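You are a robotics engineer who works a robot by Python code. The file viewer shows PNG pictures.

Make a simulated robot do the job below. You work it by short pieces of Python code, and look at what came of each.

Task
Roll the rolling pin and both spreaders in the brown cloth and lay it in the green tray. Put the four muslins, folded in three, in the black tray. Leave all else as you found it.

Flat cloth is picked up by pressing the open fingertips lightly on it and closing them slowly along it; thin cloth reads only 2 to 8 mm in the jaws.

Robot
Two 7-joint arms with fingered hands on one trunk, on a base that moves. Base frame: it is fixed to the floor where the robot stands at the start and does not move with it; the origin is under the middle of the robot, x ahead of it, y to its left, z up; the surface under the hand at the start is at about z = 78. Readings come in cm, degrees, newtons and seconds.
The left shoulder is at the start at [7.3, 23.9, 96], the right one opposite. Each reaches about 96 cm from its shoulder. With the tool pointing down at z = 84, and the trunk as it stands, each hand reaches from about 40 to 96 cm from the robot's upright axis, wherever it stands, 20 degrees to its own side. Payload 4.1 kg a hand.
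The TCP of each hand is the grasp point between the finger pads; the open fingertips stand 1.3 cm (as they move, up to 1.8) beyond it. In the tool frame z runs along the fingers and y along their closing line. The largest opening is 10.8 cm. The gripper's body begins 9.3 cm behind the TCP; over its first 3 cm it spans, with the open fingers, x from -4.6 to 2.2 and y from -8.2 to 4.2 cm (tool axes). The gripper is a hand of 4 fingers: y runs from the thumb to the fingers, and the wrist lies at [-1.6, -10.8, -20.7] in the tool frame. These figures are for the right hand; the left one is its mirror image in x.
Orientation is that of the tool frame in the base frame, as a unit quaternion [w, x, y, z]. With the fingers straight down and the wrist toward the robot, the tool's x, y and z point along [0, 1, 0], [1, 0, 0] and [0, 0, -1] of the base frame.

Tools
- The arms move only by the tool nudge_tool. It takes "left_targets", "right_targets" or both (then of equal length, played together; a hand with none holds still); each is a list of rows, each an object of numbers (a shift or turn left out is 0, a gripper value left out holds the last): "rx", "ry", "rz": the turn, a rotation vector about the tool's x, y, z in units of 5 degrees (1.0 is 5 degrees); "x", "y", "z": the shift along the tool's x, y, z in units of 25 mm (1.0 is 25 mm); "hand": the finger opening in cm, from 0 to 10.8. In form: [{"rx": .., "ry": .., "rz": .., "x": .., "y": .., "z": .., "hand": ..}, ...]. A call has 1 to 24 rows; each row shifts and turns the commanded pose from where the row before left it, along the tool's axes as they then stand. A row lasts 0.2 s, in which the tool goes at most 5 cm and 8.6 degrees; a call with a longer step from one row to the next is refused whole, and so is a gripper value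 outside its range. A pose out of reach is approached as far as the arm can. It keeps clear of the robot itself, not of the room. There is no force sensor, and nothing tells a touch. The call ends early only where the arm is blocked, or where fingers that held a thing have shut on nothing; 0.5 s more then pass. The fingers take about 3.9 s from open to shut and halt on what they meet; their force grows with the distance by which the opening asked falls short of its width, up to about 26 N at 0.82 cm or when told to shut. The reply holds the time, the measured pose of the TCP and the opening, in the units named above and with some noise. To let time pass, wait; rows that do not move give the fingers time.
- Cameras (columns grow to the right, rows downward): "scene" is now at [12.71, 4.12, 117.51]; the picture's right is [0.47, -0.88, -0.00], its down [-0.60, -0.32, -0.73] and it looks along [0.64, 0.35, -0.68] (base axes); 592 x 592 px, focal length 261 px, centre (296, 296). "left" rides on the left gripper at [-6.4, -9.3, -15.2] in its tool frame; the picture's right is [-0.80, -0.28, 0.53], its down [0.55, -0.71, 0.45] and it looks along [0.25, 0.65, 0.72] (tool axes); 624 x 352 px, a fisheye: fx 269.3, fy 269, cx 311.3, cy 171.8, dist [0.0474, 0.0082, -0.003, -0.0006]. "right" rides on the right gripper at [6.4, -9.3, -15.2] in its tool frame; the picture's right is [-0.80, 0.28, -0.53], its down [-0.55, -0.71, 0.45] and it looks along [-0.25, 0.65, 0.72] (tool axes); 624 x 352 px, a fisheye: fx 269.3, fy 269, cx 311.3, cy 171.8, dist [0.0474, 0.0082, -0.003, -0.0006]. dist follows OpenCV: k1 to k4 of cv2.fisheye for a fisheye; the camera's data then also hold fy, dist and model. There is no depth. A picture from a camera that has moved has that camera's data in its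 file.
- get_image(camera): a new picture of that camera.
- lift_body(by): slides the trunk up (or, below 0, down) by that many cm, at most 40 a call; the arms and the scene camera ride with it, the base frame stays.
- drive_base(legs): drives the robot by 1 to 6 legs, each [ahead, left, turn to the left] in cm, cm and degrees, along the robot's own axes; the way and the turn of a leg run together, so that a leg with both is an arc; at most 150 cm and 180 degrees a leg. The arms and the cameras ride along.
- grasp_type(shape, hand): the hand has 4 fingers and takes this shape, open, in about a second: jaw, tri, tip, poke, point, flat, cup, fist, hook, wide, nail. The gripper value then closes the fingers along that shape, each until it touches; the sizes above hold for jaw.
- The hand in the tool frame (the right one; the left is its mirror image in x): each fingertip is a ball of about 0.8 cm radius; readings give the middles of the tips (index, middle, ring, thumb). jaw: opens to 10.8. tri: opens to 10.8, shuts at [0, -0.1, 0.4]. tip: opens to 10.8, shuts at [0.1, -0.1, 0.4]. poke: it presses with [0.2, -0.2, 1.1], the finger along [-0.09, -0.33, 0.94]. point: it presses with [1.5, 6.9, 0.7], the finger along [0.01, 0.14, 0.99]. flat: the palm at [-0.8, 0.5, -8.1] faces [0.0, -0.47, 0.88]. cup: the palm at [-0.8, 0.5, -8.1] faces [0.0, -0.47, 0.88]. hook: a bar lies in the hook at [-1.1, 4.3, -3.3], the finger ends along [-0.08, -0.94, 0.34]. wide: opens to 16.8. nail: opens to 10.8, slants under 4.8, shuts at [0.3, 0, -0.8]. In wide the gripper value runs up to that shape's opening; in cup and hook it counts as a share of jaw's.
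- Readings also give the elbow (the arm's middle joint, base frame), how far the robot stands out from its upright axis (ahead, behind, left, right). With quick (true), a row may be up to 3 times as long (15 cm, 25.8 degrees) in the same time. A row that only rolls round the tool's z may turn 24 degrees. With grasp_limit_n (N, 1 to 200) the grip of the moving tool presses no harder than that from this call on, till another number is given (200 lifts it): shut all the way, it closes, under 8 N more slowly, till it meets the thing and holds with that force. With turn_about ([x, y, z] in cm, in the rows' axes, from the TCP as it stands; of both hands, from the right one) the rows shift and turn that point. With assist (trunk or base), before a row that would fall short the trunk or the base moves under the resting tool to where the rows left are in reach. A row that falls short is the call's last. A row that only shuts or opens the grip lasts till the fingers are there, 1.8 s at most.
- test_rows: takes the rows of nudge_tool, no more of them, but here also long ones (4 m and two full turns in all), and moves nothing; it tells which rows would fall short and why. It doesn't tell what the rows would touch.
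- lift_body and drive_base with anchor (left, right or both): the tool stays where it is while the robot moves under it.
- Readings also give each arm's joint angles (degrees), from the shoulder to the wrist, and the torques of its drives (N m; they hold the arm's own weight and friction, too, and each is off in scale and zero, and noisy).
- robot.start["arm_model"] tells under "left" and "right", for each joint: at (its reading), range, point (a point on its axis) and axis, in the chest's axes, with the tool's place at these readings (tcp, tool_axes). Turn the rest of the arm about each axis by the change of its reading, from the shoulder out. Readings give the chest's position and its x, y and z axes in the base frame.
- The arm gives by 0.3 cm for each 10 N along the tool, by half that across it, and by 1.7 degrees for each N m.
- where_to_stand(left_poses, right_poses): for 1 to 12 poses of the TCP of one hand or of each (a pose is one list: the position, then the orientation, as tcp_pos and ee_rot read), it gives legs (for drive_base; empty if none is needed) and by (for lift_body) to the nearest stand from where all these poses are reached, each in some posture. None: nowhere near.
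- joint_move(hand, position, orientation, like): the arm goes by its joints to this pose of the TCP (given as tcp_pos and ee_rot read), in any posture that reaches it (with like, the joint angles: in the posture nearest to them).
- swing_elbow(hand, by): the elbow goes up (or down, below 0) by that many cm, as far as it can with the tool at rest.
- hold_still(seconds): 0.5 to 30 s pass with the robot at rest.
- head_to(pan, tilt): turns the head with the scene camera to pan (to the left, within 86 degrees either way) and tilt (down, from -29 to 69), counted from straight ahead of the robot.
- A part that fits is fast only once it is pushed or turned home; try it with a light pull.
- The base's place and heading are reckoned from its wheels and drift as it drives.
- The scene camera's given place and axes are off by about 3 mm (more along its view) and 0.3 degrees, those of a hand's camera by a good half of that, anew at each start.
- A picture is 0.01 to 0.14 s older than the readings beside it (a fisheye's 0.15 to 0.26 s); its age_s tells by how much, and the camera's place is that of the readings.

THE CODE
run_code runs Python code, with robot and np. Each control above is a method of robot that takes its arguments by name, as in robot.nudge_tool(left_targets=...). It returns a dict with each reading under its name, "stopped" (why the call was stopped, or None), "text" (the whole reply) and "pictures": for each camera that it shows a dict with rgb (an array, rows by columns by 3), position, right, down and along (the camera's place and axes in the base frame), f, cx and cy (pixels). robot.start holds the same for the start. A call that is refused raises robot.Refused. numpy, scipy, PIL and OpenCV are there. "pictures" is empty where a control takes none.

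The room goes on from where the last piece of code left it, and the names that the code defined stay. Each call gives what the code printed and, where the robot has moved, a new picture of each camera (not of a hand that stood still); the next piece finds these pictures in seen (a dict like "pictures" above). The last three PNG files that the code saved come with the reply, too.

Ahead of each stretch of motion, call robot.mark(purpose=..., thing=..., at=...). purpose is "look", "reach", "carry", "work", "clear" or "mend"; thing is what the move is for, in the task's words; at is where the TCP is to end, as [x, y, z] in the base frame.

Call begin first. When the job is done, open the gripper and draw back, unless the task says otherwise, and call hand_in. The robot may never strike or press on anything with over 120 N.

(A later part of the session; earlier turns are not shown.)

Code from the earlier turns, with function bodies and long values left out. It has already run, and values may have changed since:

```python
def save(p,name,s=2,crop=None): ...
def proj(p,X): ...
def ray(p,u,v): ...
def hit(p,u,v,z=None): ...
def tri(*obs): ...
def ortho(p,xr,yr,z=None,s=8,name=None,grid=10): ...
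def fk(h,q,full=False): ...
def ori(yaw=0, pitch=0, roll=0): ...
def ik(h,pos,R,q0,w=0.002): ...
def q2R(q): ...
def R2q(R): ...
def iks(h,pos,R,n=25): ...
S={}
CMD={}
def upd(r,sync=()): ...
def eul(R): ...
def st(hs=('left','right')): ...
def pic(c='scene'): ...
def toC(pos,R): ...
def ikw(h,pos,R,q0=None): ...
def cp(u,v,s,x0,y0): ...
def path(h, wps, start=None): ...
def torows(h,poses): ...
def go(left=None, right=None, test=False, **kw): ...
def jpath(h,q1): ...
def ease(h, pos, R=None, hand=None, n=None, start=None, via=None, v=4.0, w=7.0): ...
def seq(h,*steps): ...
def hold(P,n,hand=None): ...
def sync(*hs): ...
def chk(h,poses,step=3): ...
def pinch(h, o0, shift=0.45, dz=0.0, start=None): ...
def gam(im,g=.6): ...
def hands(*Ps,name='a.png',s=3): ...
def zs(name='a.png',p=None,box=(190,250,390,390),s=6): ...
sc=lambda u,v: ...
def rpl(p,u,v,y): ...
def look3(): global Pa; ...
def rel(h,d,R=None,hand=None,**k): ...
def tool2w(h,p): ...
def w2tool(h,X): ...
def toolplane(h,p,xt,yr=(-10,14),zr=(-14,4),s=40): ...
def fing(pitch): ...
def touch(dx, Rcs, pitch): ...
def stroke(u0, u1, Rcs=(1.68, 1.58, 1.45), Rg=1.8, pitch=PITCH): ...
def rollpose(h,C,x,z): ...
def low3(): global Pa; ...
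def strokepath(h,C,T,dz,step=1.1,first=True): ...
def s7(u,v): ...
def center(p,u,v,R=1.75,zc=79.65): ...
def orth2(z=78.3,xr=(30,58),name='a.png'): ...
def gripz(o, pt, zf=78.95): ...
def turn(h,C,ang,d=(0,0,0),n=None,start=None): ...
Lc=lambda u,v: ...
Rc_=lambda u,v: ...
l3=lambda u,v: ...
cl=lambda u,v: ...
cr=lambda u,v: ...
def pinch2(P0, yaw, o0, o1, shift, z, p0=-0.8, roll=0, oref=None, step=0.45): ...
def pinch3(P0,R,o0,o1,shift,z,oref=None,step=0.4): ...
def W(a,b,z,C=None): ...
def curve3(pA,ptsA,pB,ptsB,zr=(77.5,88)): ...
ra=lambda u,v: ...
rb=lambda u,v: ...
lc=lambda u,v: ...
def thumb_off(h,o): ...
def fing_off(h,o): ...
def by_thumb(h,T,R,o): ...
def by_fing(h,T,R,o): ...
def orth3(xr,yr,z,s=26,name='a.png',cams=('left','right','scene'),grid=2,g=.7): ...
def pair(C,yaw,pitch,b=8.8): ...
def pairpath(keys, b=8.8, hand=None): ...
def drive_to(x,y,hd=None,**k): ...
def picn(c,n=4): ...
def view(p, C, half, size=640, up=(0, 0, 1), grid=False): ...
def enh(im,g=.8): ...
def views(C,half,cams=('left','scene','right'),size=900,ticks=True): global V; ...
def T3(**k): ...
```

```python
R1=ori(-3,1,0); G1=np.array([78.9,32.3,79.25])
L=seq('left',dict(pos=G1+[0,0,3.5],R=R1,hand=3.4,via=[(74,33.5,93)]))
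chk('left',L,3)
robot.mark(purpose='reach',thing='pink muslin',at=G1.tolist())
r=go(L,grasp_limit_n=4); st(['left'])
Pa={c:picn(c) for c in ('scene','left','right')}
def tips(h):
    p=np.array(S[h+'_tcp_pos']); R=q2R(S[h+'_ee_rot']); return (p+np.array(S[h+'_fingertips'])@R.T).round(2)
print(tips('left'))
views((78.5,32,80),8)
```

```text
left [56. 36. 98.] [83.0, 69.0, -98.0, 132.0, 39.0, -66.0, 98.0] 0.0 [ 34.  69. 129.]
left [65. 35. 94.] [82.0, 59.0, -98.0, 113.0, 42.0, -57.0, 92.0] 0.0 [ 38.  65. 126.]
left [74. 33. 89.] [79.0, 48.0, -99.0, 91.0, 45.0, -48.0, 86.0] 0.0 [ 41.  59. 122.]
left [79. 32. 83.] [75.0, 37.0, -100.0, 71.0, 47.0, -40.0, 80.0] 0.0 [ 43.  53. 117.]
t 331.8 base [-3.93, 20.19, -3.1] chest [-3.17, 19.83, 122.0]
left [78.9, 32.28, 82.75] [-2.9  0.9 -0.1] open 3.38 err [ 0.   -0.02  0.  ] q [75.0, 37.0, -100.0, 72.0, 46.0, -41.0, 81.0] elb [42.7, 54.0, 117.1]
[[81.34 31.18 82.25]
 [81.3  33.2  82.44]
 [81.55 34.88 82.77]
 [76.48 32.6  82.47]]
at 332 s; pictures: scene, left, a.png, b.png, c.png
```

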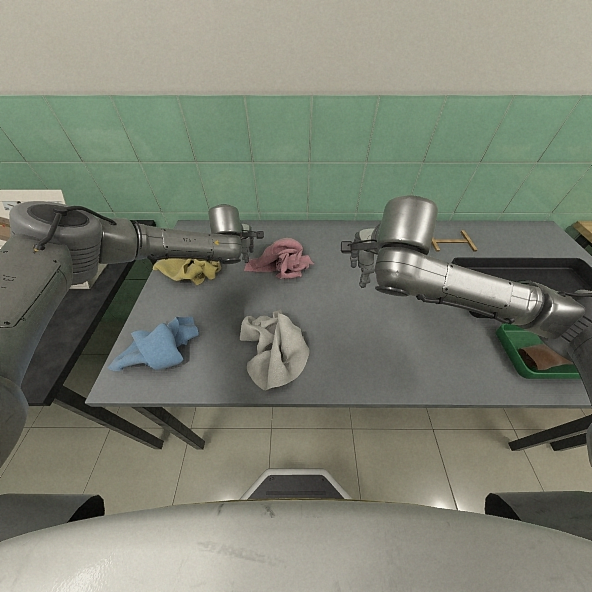

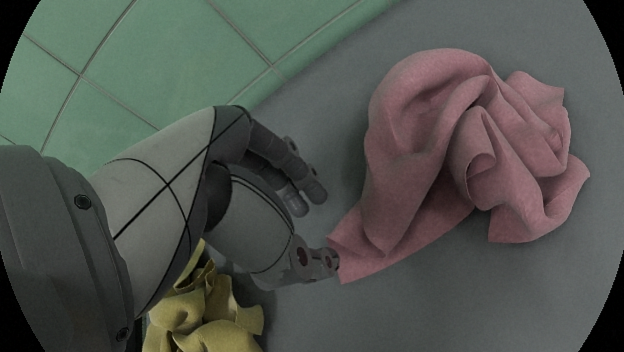

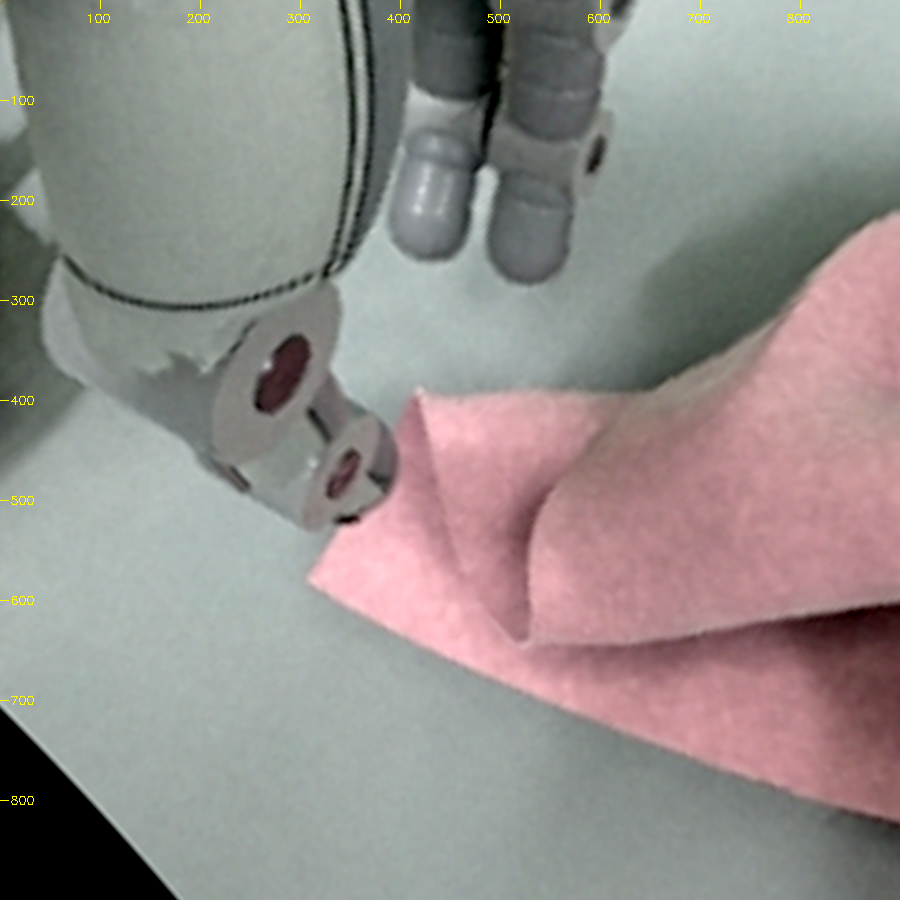

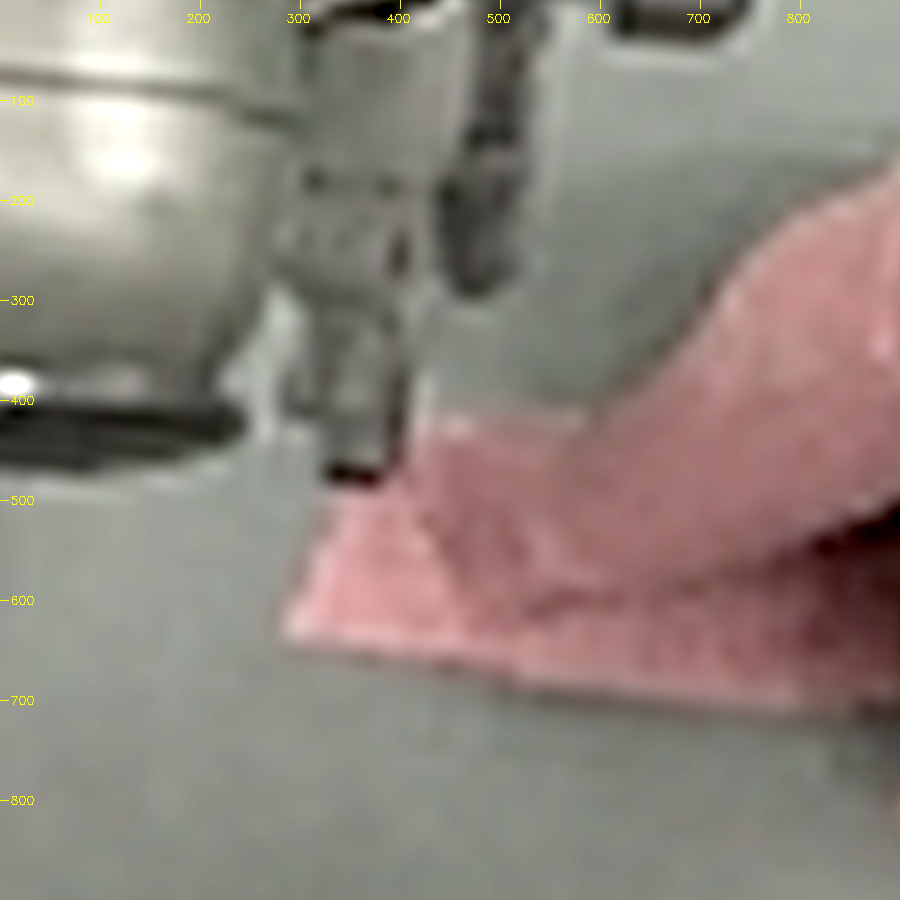

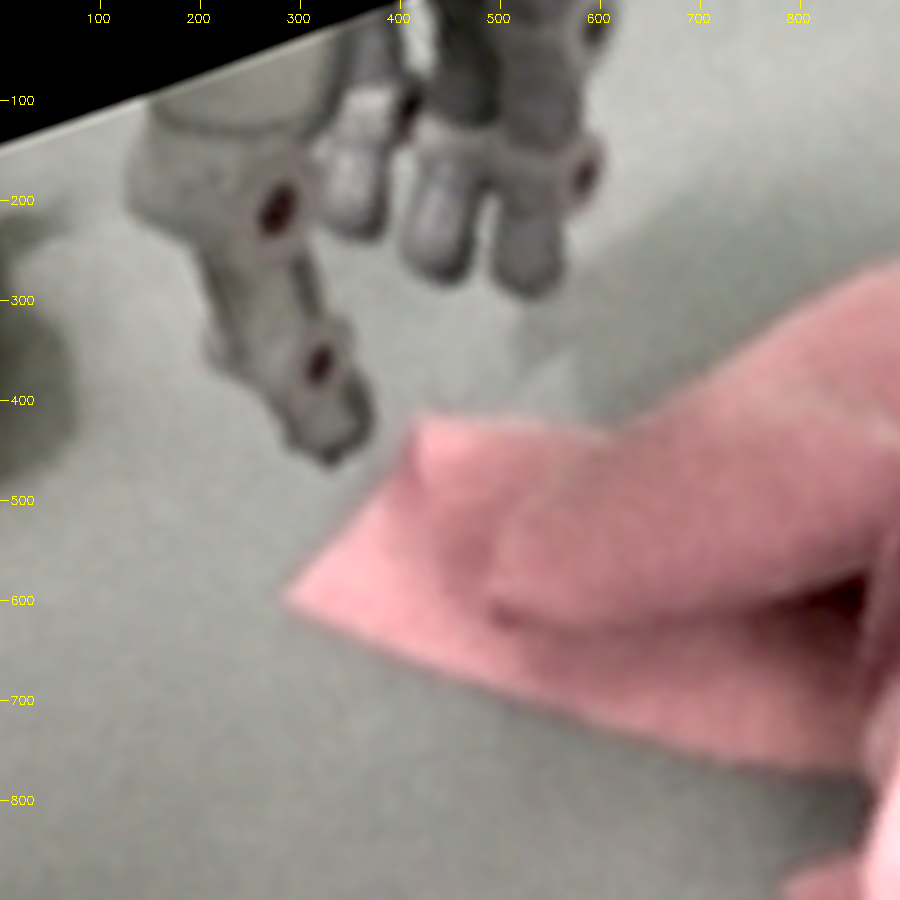

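```python
K=T3(l=(307,581),s=(283,637),r=(283,598)); F=T3(l=(418,390),r=(420,418)); print(K,F)
print([hit(V['left'],u,397,79.7).round(1) for u in (450,520,600)])
G1=np.array([78.9,32.3,79.2])
P=seq('left',dict(pos=G1,n=4))
P+=pinch3(G1,R1,3.4,0,0.0,79.2,step=.4); P=hold(P,3,0)
r=go(P,grasp_limit_n=4); st(['left']); print(tips('left'))
Pa={c:picn(c,2) for c in ('scene','left','right')}
views((78.5,32,80),8)
```

```text
(array([76.34, 34.69, 77.29]), [0.21, 0.14, 0.16]) (array([79.8 , 33.29, 79.43]), [0.09, 0.09])
[array([79.7, 32.5, 79.7]), array([80.1, 31.2, 79.7]), array([80.5, 29.8, 79.7])]
t 336.1 base [-3.93, 20.19, -3.1] chest [-3.21, 19.81, 122.0]
left [78.96, 32.34, 79.33] [-2.9  0.9 -0.1] open 1.54 err [0.06 0.04 0.13] q [72.0, 35.0, -100.0, 67.0, 44.0, -38.0, 81.0] elb [42.4, 53.0, 114.4]
[[80.27 31.41 78.92]
 [80.44 33.2  79.  ]
 [80.1  34.95 79.35]
 [77.81 32.32 79.16]]
at 336 s; pictures: scene, left, a.png, b.png, c.png
```

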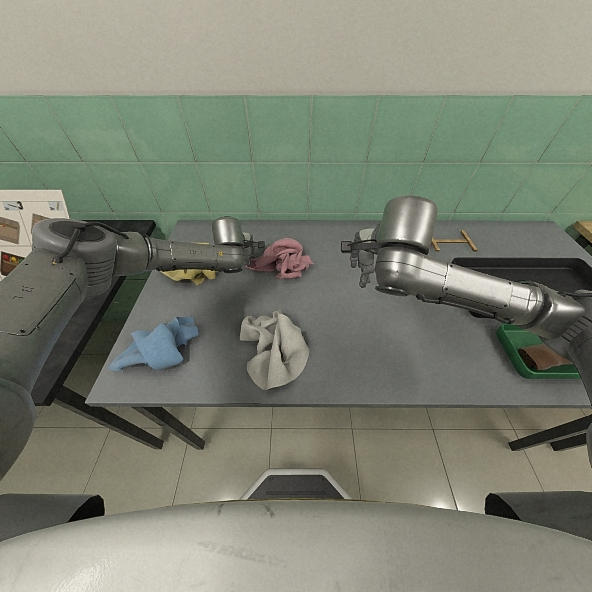

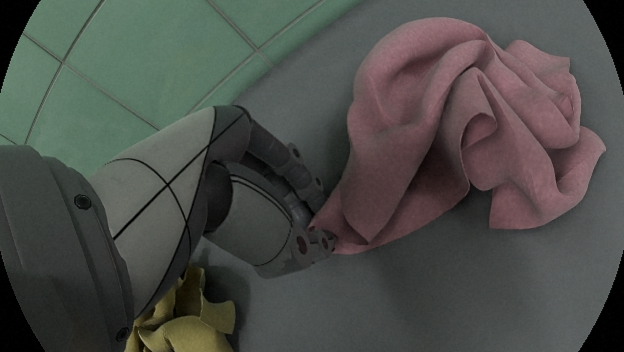

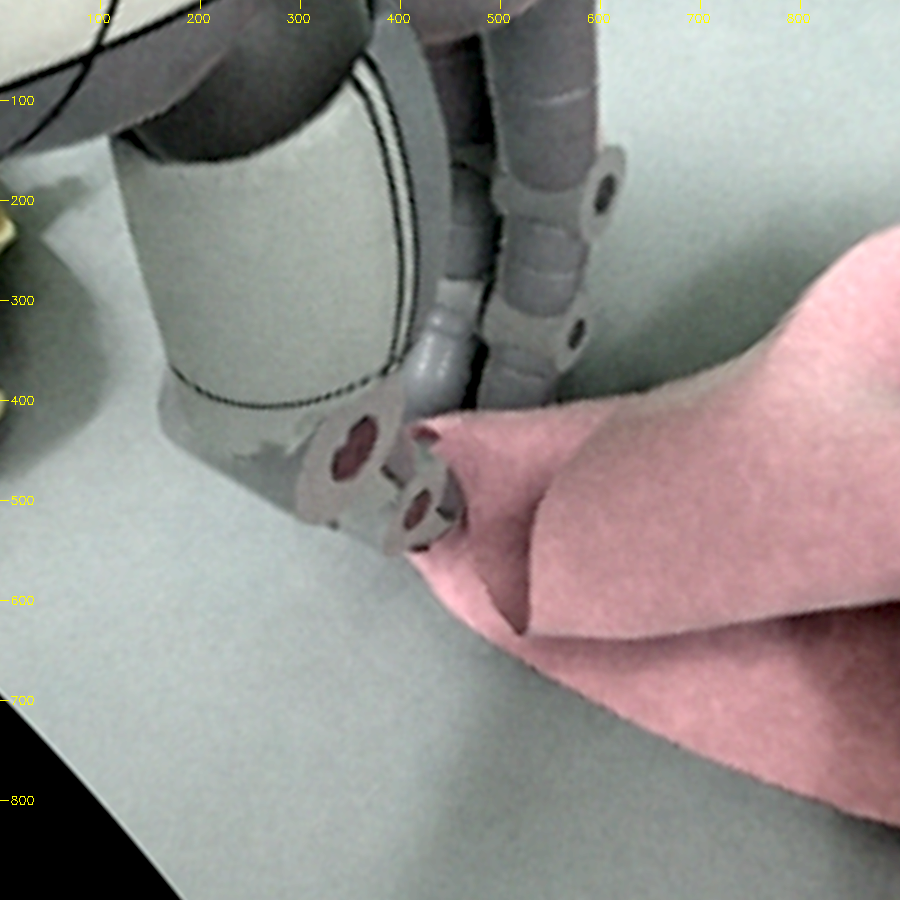

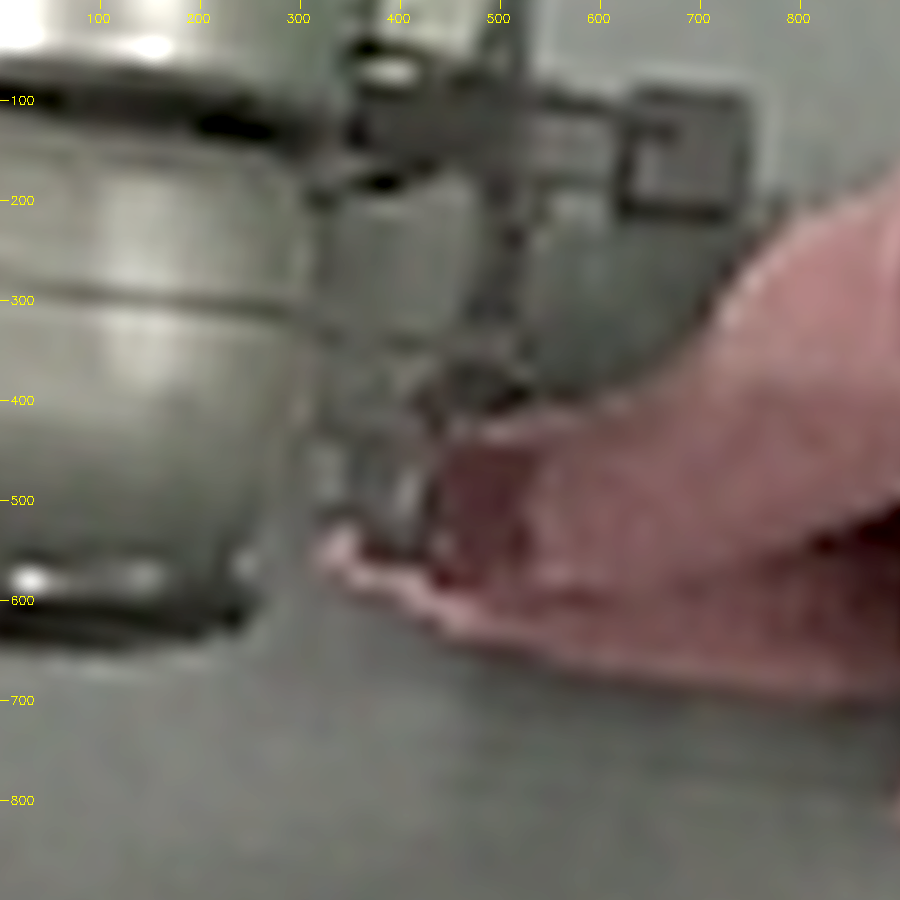

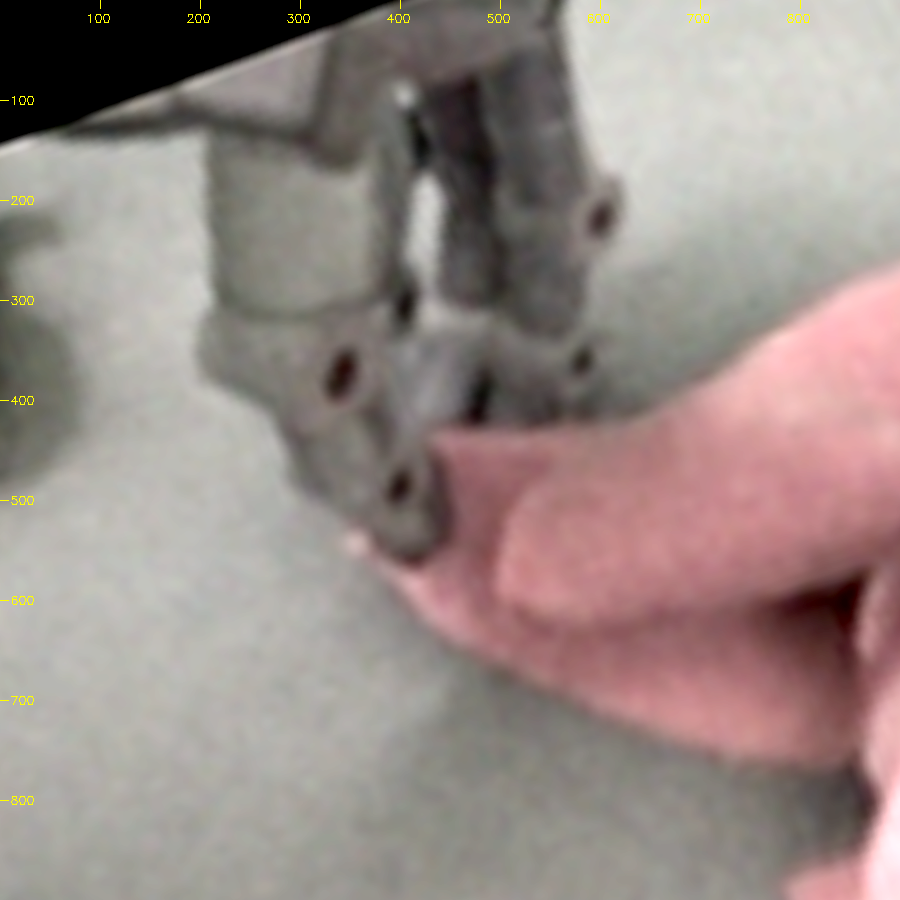

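```python
R1b=ori(-3,-2,0)
P=[(G1+[0,0,0.15],R1b,0)]*2+[(G1+[0,0,0.25],R1b,0)]*3
r=go(P,grasp_limit_n=9); st(['left'])
robot.mark(purpose='carry',thing='pink muslin',at=[78,31,84])
P=seq('left',dict(pos=G1+[0,0,1.2],n=2),dict(pos=G1+[-0.5,-0.8,4.8],R=ori(-3,1,0),n=3))
r=go(P,grasp_limit_n=15); st(['left'])
Pa={c:picn(c,2) for c in ('scene','left','right')}
views((78.5,31,82),8)
```

```text
t 338.3 base [-3.93, 20.19, -3.1] chest [-3.16, 19.82, 122.1]
left [78.96, 32.39, 79.54] [-2.9 -1.8 -0. ] open 0.27 err [0.06 0.09 0.09] q [74.0, 34.0, -102.0, 66.0, 52.0, -38.0, 77.0] elb [42.91, 52.1, 115.6]
t 339.9 base [-3.93, 20.19, -3.1] chest [-3.16, 19.81, 122.08]
left [78.33, 31.54, 83.99] [-2.9  0.8  0. ] open 0.21 err [-0.07  0.04 -0.01] q [76.0, 38.0, -100.0, 75.0, 46.0, -43.0, 82.0] elb [42.7, 54.3, 117.9]
at 340 s; pictures: scene, left, a.png, b.png, c.png
```

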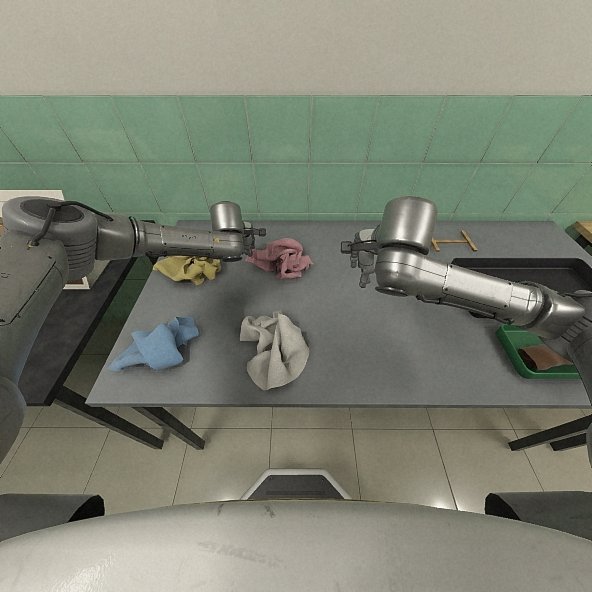

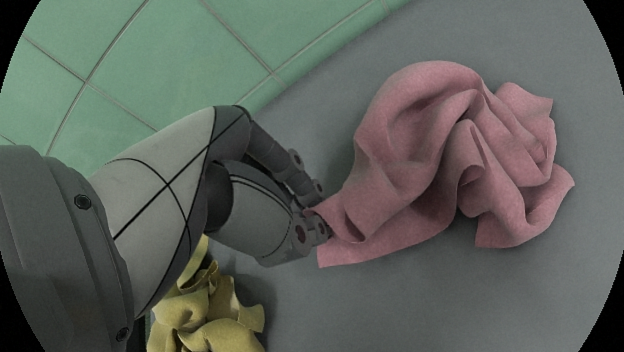

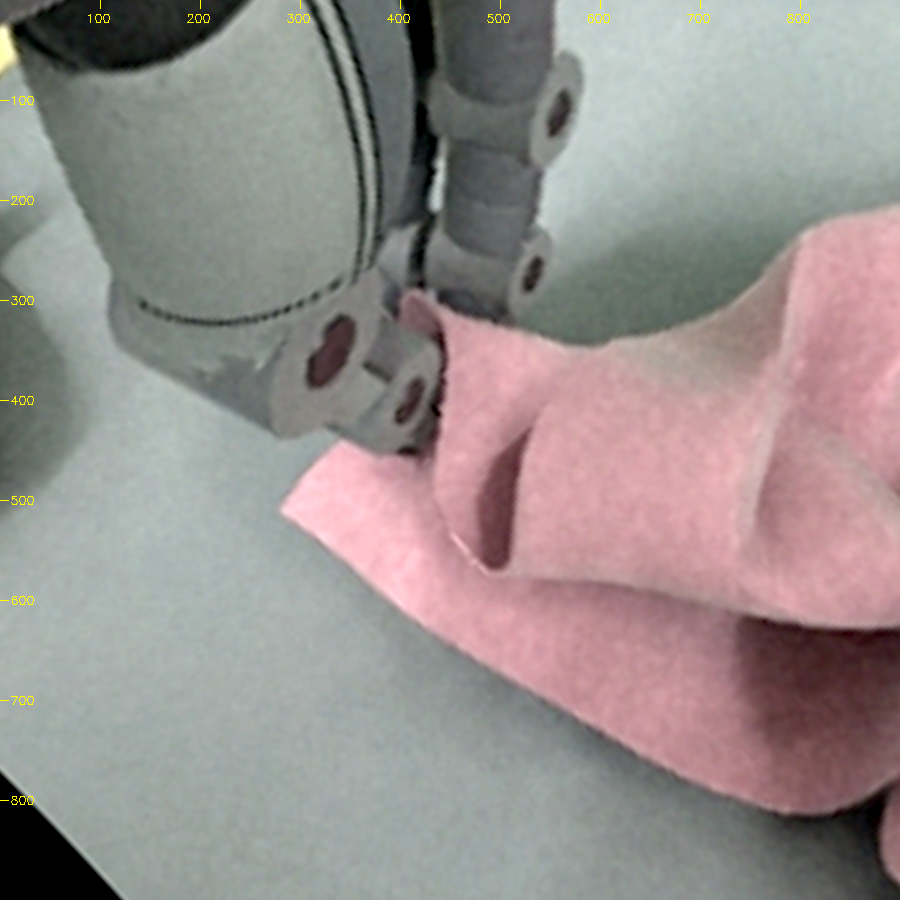

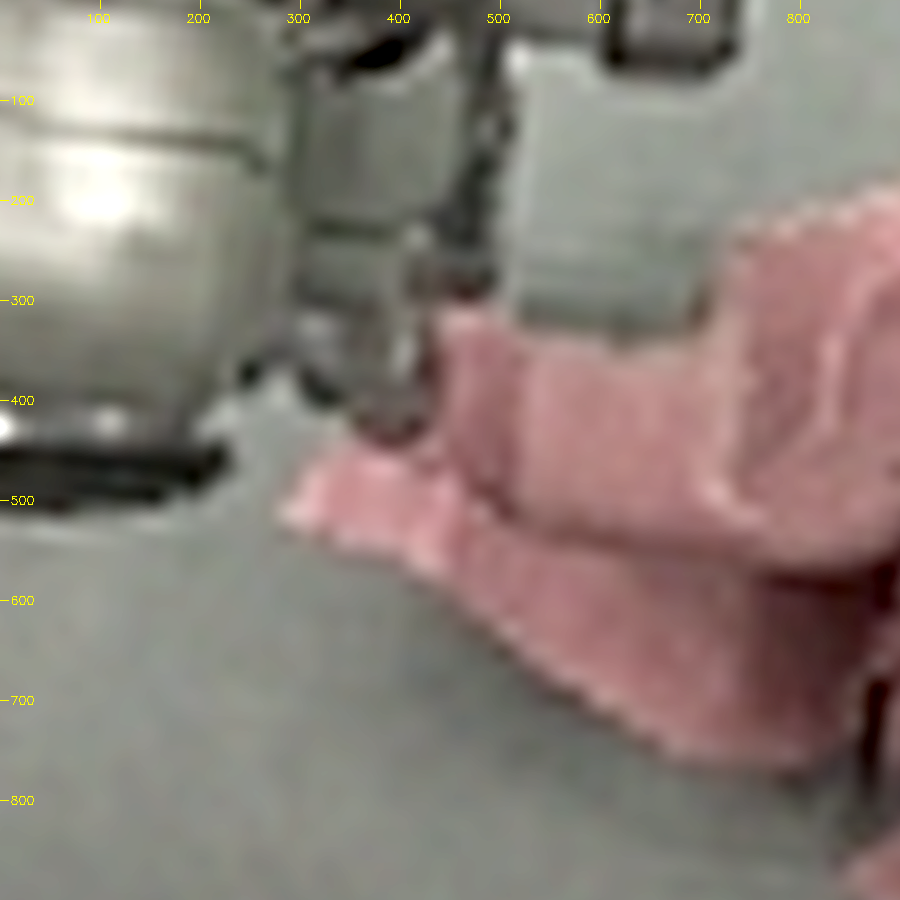

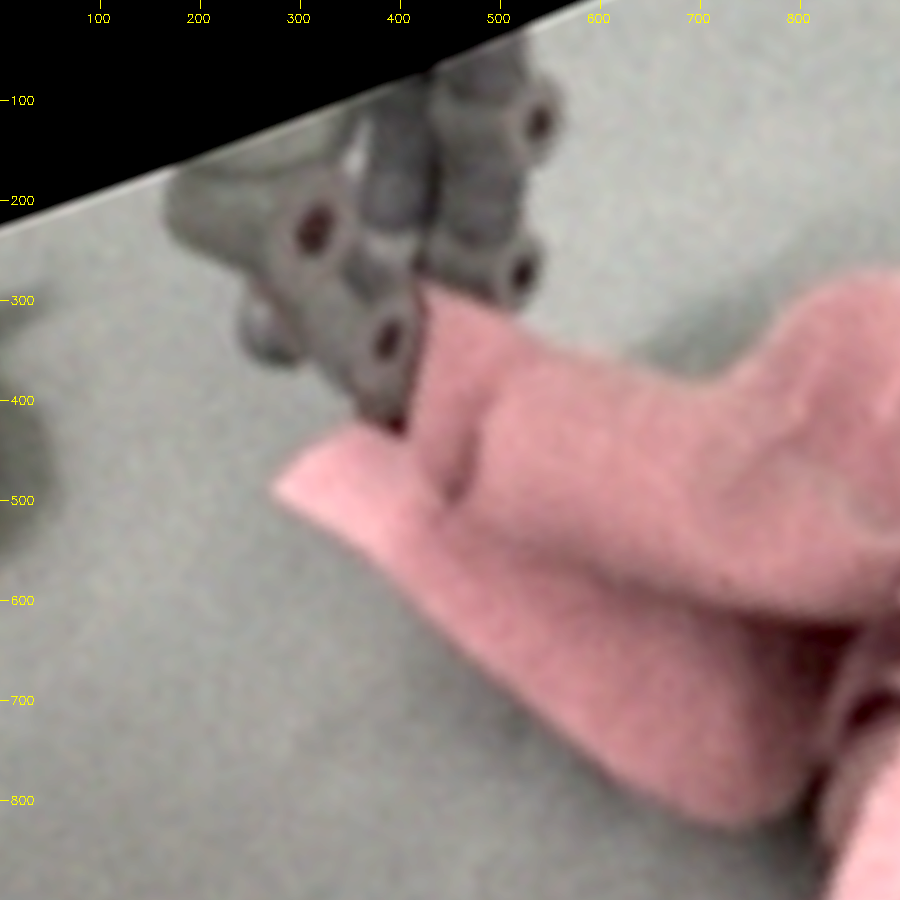

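```python
for pos,o in [((64,14,129),(-3,0,0)),((64,14,129),(-3,25,0)),((64,14,129),(-3,25,-25)),((64,14,129),(-3,50,0)),((62,34,120),(-3,0,0)),((62,34,120),(-3,25,0)),((62,34,120),(-3,-25,0))]:
    q=S['left_joint angles']; p0,Ra=CMD['left']
    for P in ease('left',pos,ori(*o),n=8): q,e,el=ikw('left',P[0],P[1],q)
    print('L',pos,o,q.round().tolist(),e,el)
for pos,o in [((60,-4,96),(-3,0,60)),((62,8,95),(-3,0,80)),((62,8,95),(-20,0,70)),((62,8,95),(10,30,60)),((62,2,120),(-3,0,0)),((62,2,120),(-3,25,0))]:
    q=S['right_joint angles']
    for P in ease('right',pos,ori(*o),n=8): q,e,el=ikw('right',P[0],P[1],q)
    print('R',pos,o,q.round().tolist(),e,el)
```

```text
L (64, 14, 129) (-3, 0, 0) [117.0, 40.0, -82.0, 93.0, 84.0, -81.0, 79.0] 0.0 [ 39.  47. 145.]
L (64, 14, 129) (-3, 25, 0) [112.0, 44.0, -84.0, 112.0, 52.0, -83.0, 98.0] 0.0 [ 40.  50. 142.]
L (64, 14, 129) (-3, 25, -25) [101.0, 50.0, -76.0, 118.0, 43.0, -74.0, 116.0] 0.0 [ 40.  56. 137.]
L (64, 14, 129) (-3, 50, 0) [102.0, 41.0, -86.0, 119.0, 16.0, -94.0, 105.0] 0.0 [ 43.  51. 136.]
L (62, 34, 120) (-3, 0, 0) [107.0, 68.0, -88.0, 119.0, 76.0, -70.0, 78.0] 0.0 [ 33.  65. 141.]
L (62, 34, 120) (-3, 25, 0) [96.0, 72.0, -88.0, 133.0, 37.0, -73.0, 97.0] 0.0 [ 32.  69. 136.]
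L (62, 34, 120) (-3, -25, 0) [108.0, 59.0, -86.0, 96.0, 105.0, -84.0, 58.0] 0.0 [ 37.  60. 141.]
R (60, -4, 96) (-3, 0, 60) [21.0, 51.0, -21.0, 111.0, 74.0, -40.0, 53.0] 0.0 [ 16. -33. 100.]
R (62, 8, 95) (-3, 0, 80) [22.0, 36.0, -28.0, 106.0, 74.0, -26.0, 54.0] 0.0 [ 19. -26.  94.]
R (62, 8, 95) (-20, 0, 70) [16.0, 27.0, -28.0, 113.0, 22.0, -38.0, 89.0] 0.0 [ 16. -20.  90.]
R (62, 8, 95) (10, 30, 60) [17.0, 29.0, -31.0, 112.0, 14.0, -31.0, 82.0] 0.0 [ 16. -22.  90.]
R (62, 2, 120) (-3, 0, 0) [74.0, 46.0, -39.0, 113.0, 58.0, -107.0, 66.0] 0.0 [ 37. -24. 121.]
R (62, 2, 120) (-3, 25, 0) [65.0, 49.0, -45.0, 128.0, 29.0, -98.0, 71.0] 0.0 [ 35. -27. 117.]
at 340 s; pictures: none, as the robot has not moved
```

```python
robot.mark(purpose='work',thing='pink muslin',at=[65,14,129])
L=seq('left',dict(pos=np.array([65,14,129.]),R=ori(-3,10,0),via=[(78,26,100),(73,18,122)],n=22))
Rr=seq('right',dict(pos=np.array([58,-6,98.]),R=ori(-3,0,60),hand=5,n=14))
r=go(L,Rr); st()
import time
def snap(n=2):
    global Pa
    Pa={c:picn(c,n) for c in ('scene','left','right')}
snap()
views((65,14,104),28)
```

```text
t 345.7 base [-3.93, 20.19, -3.1] chest [-3.26, 19.68, 122.03]
left [64.93, 14.04, 128.98] [-3.1 10.1  0.2] open 0.21 err [-0.07  0.04 -0.02] q [117.0, 42.0, -85.0, 101.0, 73.0, -78.0, 87.0] elb [38.7, 48.8, 144.7]
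right [57.94, -5.95, 97.98] [-3.6 -0.4 60.1] open 4.88 err [-0.06  0.05 -0.02] q [18.0, 56.0, -18.0, 116.0, 77.0, -40.0, 54.0] elb [13.6, -35.3, 102.1]
at 347 s; pictures: scene, right, left, a.png, b.png, c.png
```

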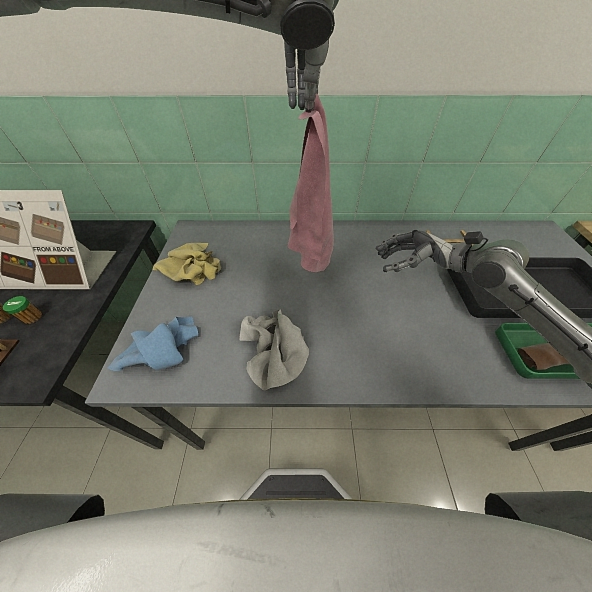

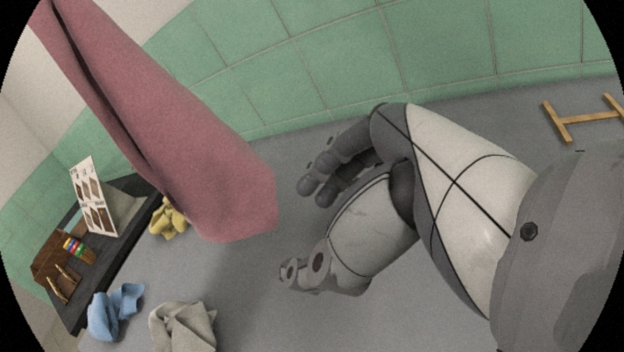

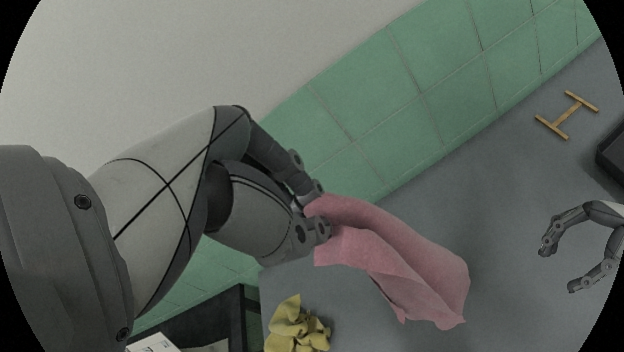

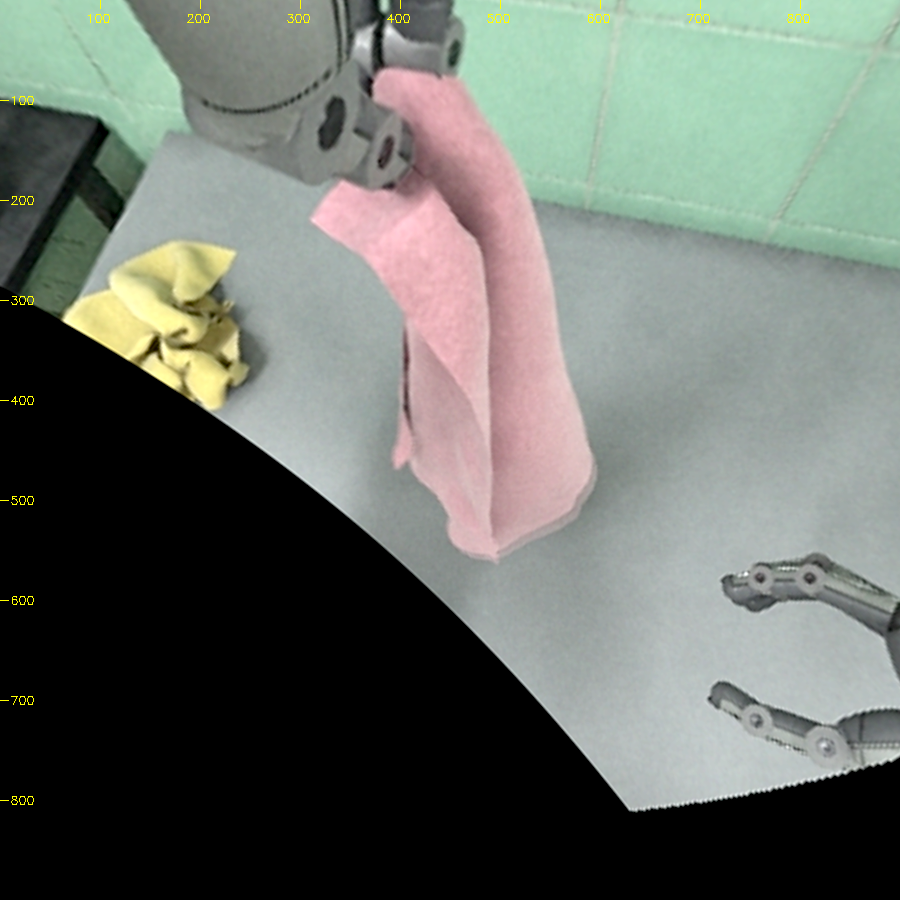

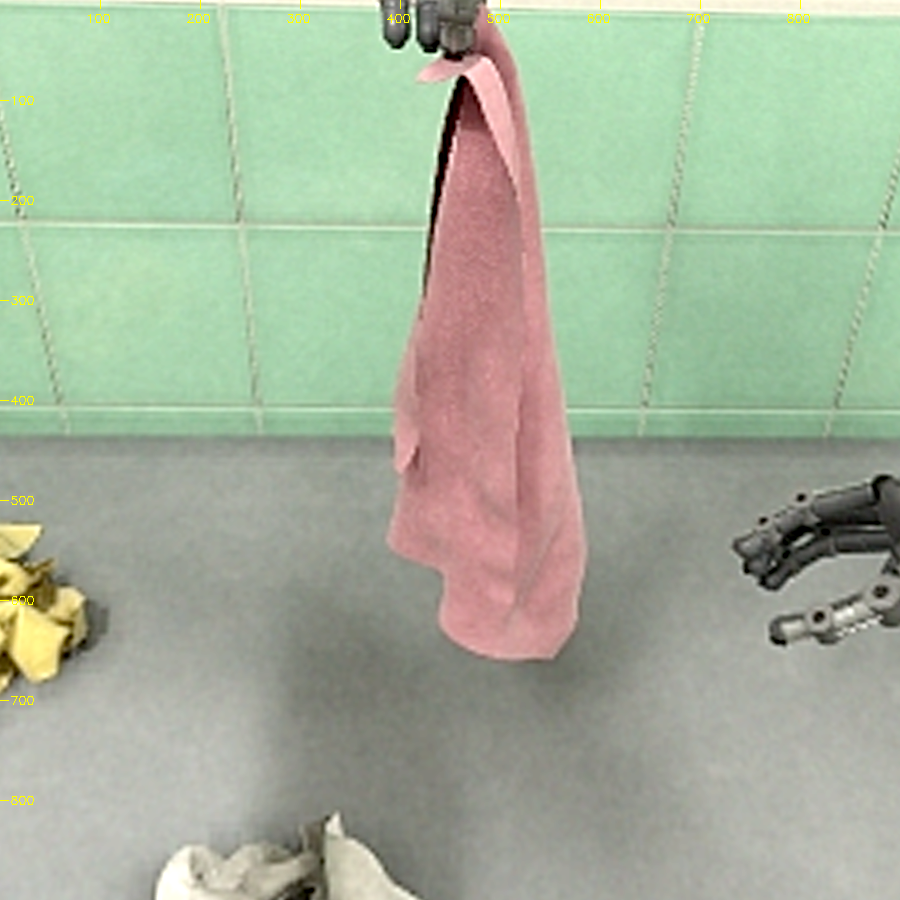

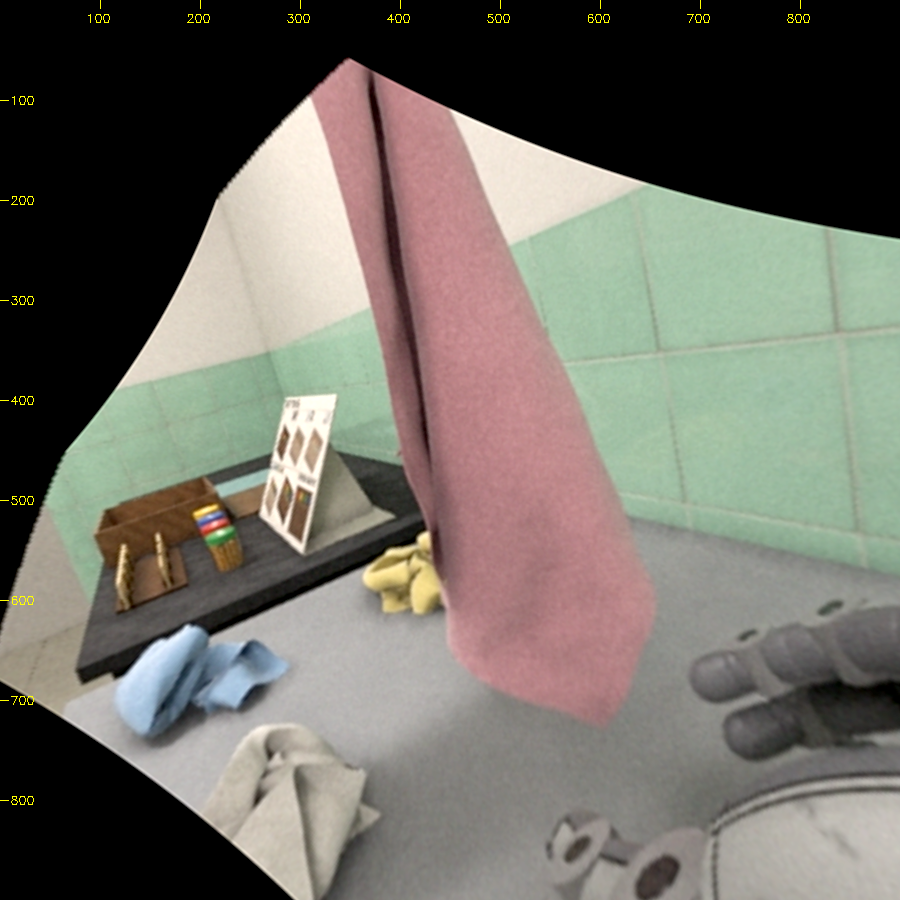

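```python
snap(3)
views((65,13,95),13)
```

```text
at 348 s; pictures: a.png, b.png, c.png
```

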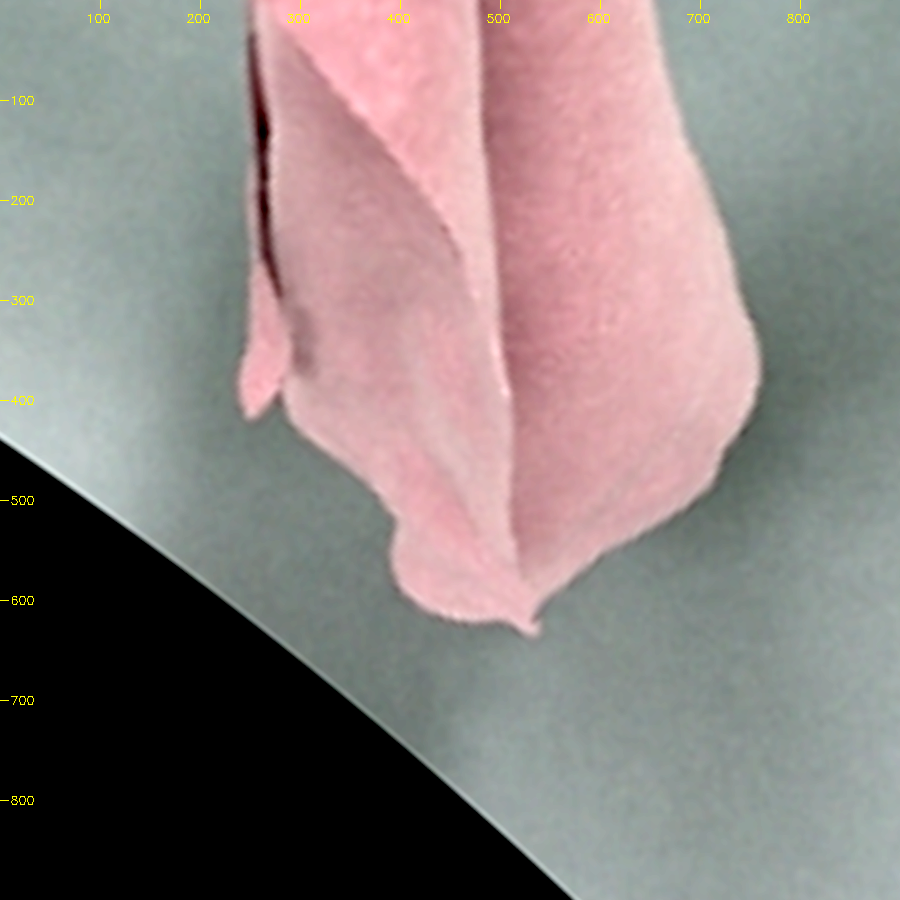

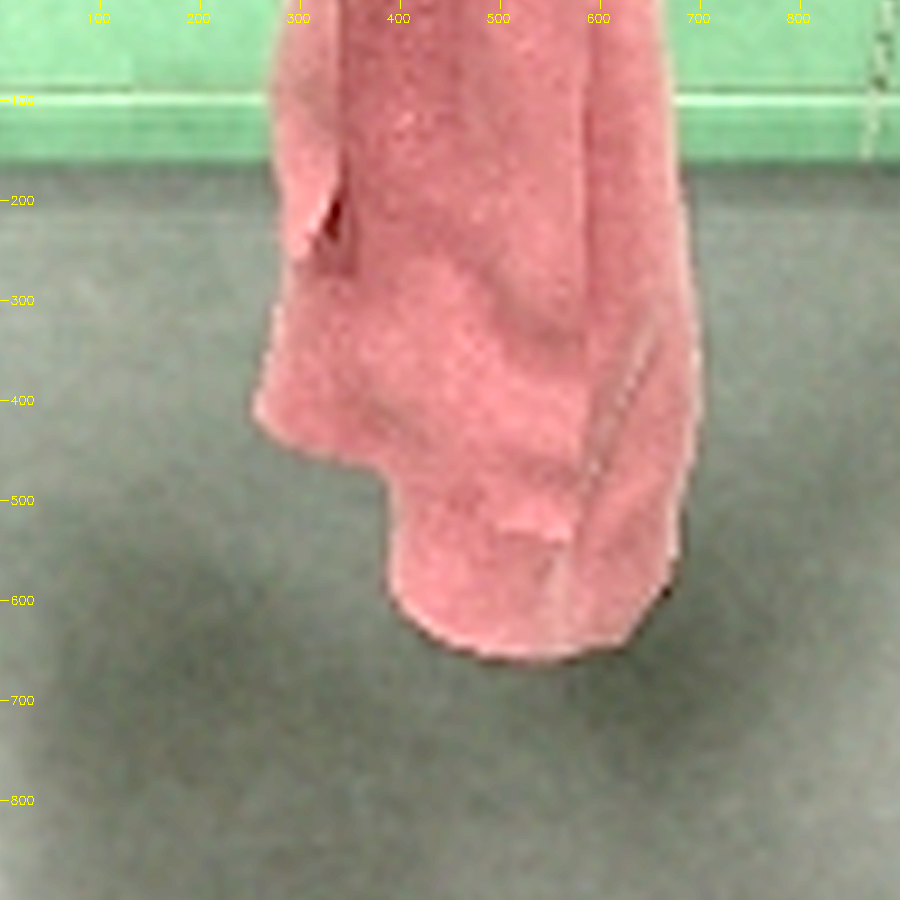

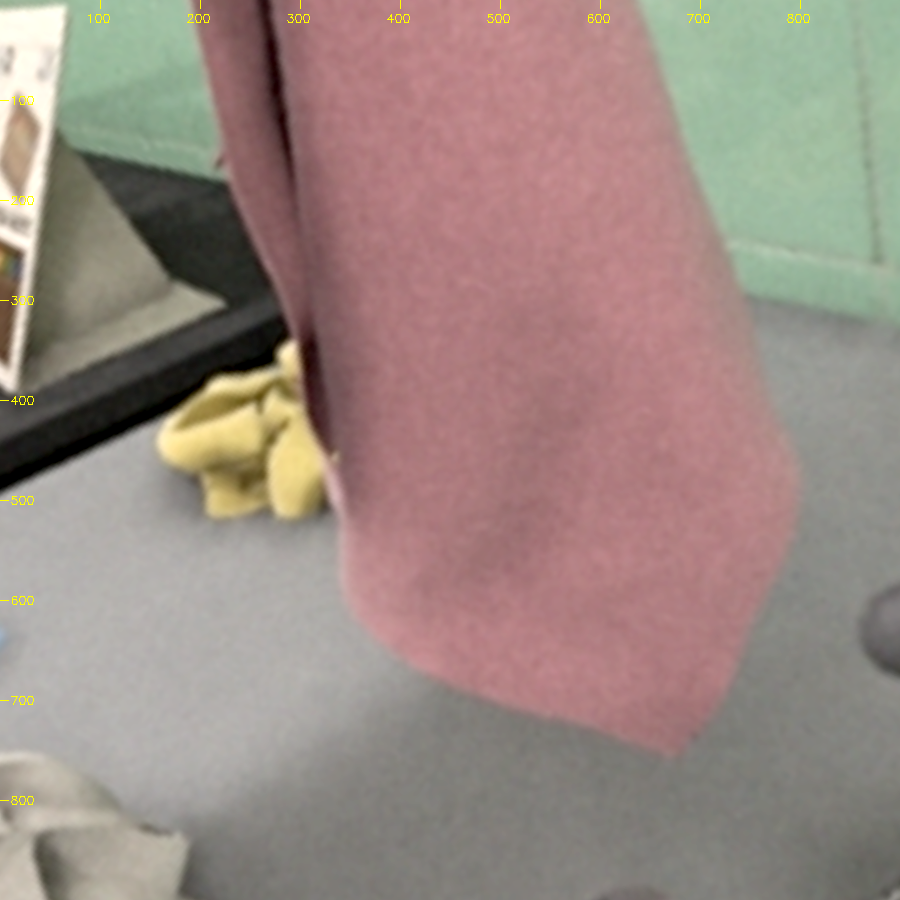

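```python
print('front',T3(l=(540,633),s=(570,540),r=(338,510)))
print('left',T3(l=(255,415),s=(297,260),r=(218,165)))
print('low',T3(l=(710,485),s=(630,645),r=(680,755)))
print(tips('left'))
time.sleep(1.5); snap(3)
views((63,12,94),7)
```

```text
front (array([59.75,  9.94, 96.52]), [0.47, 0.42, 0.26])
left (array([ 62.7 ,  17.13, 103.85]), [0.32, 0.32, 0.2])
low (array([66.65,  6.21, 85.83]), [1.54, 0.85, 0.83])
[[ 65.96  13.21 128.79]
 [ 65.29  15.13 128.94]
 [ 65.38  16.74 129.05]
 [ 64.67  13.83 128.86]]
at 348 s; pictures: a.png, b.png, c.png
```

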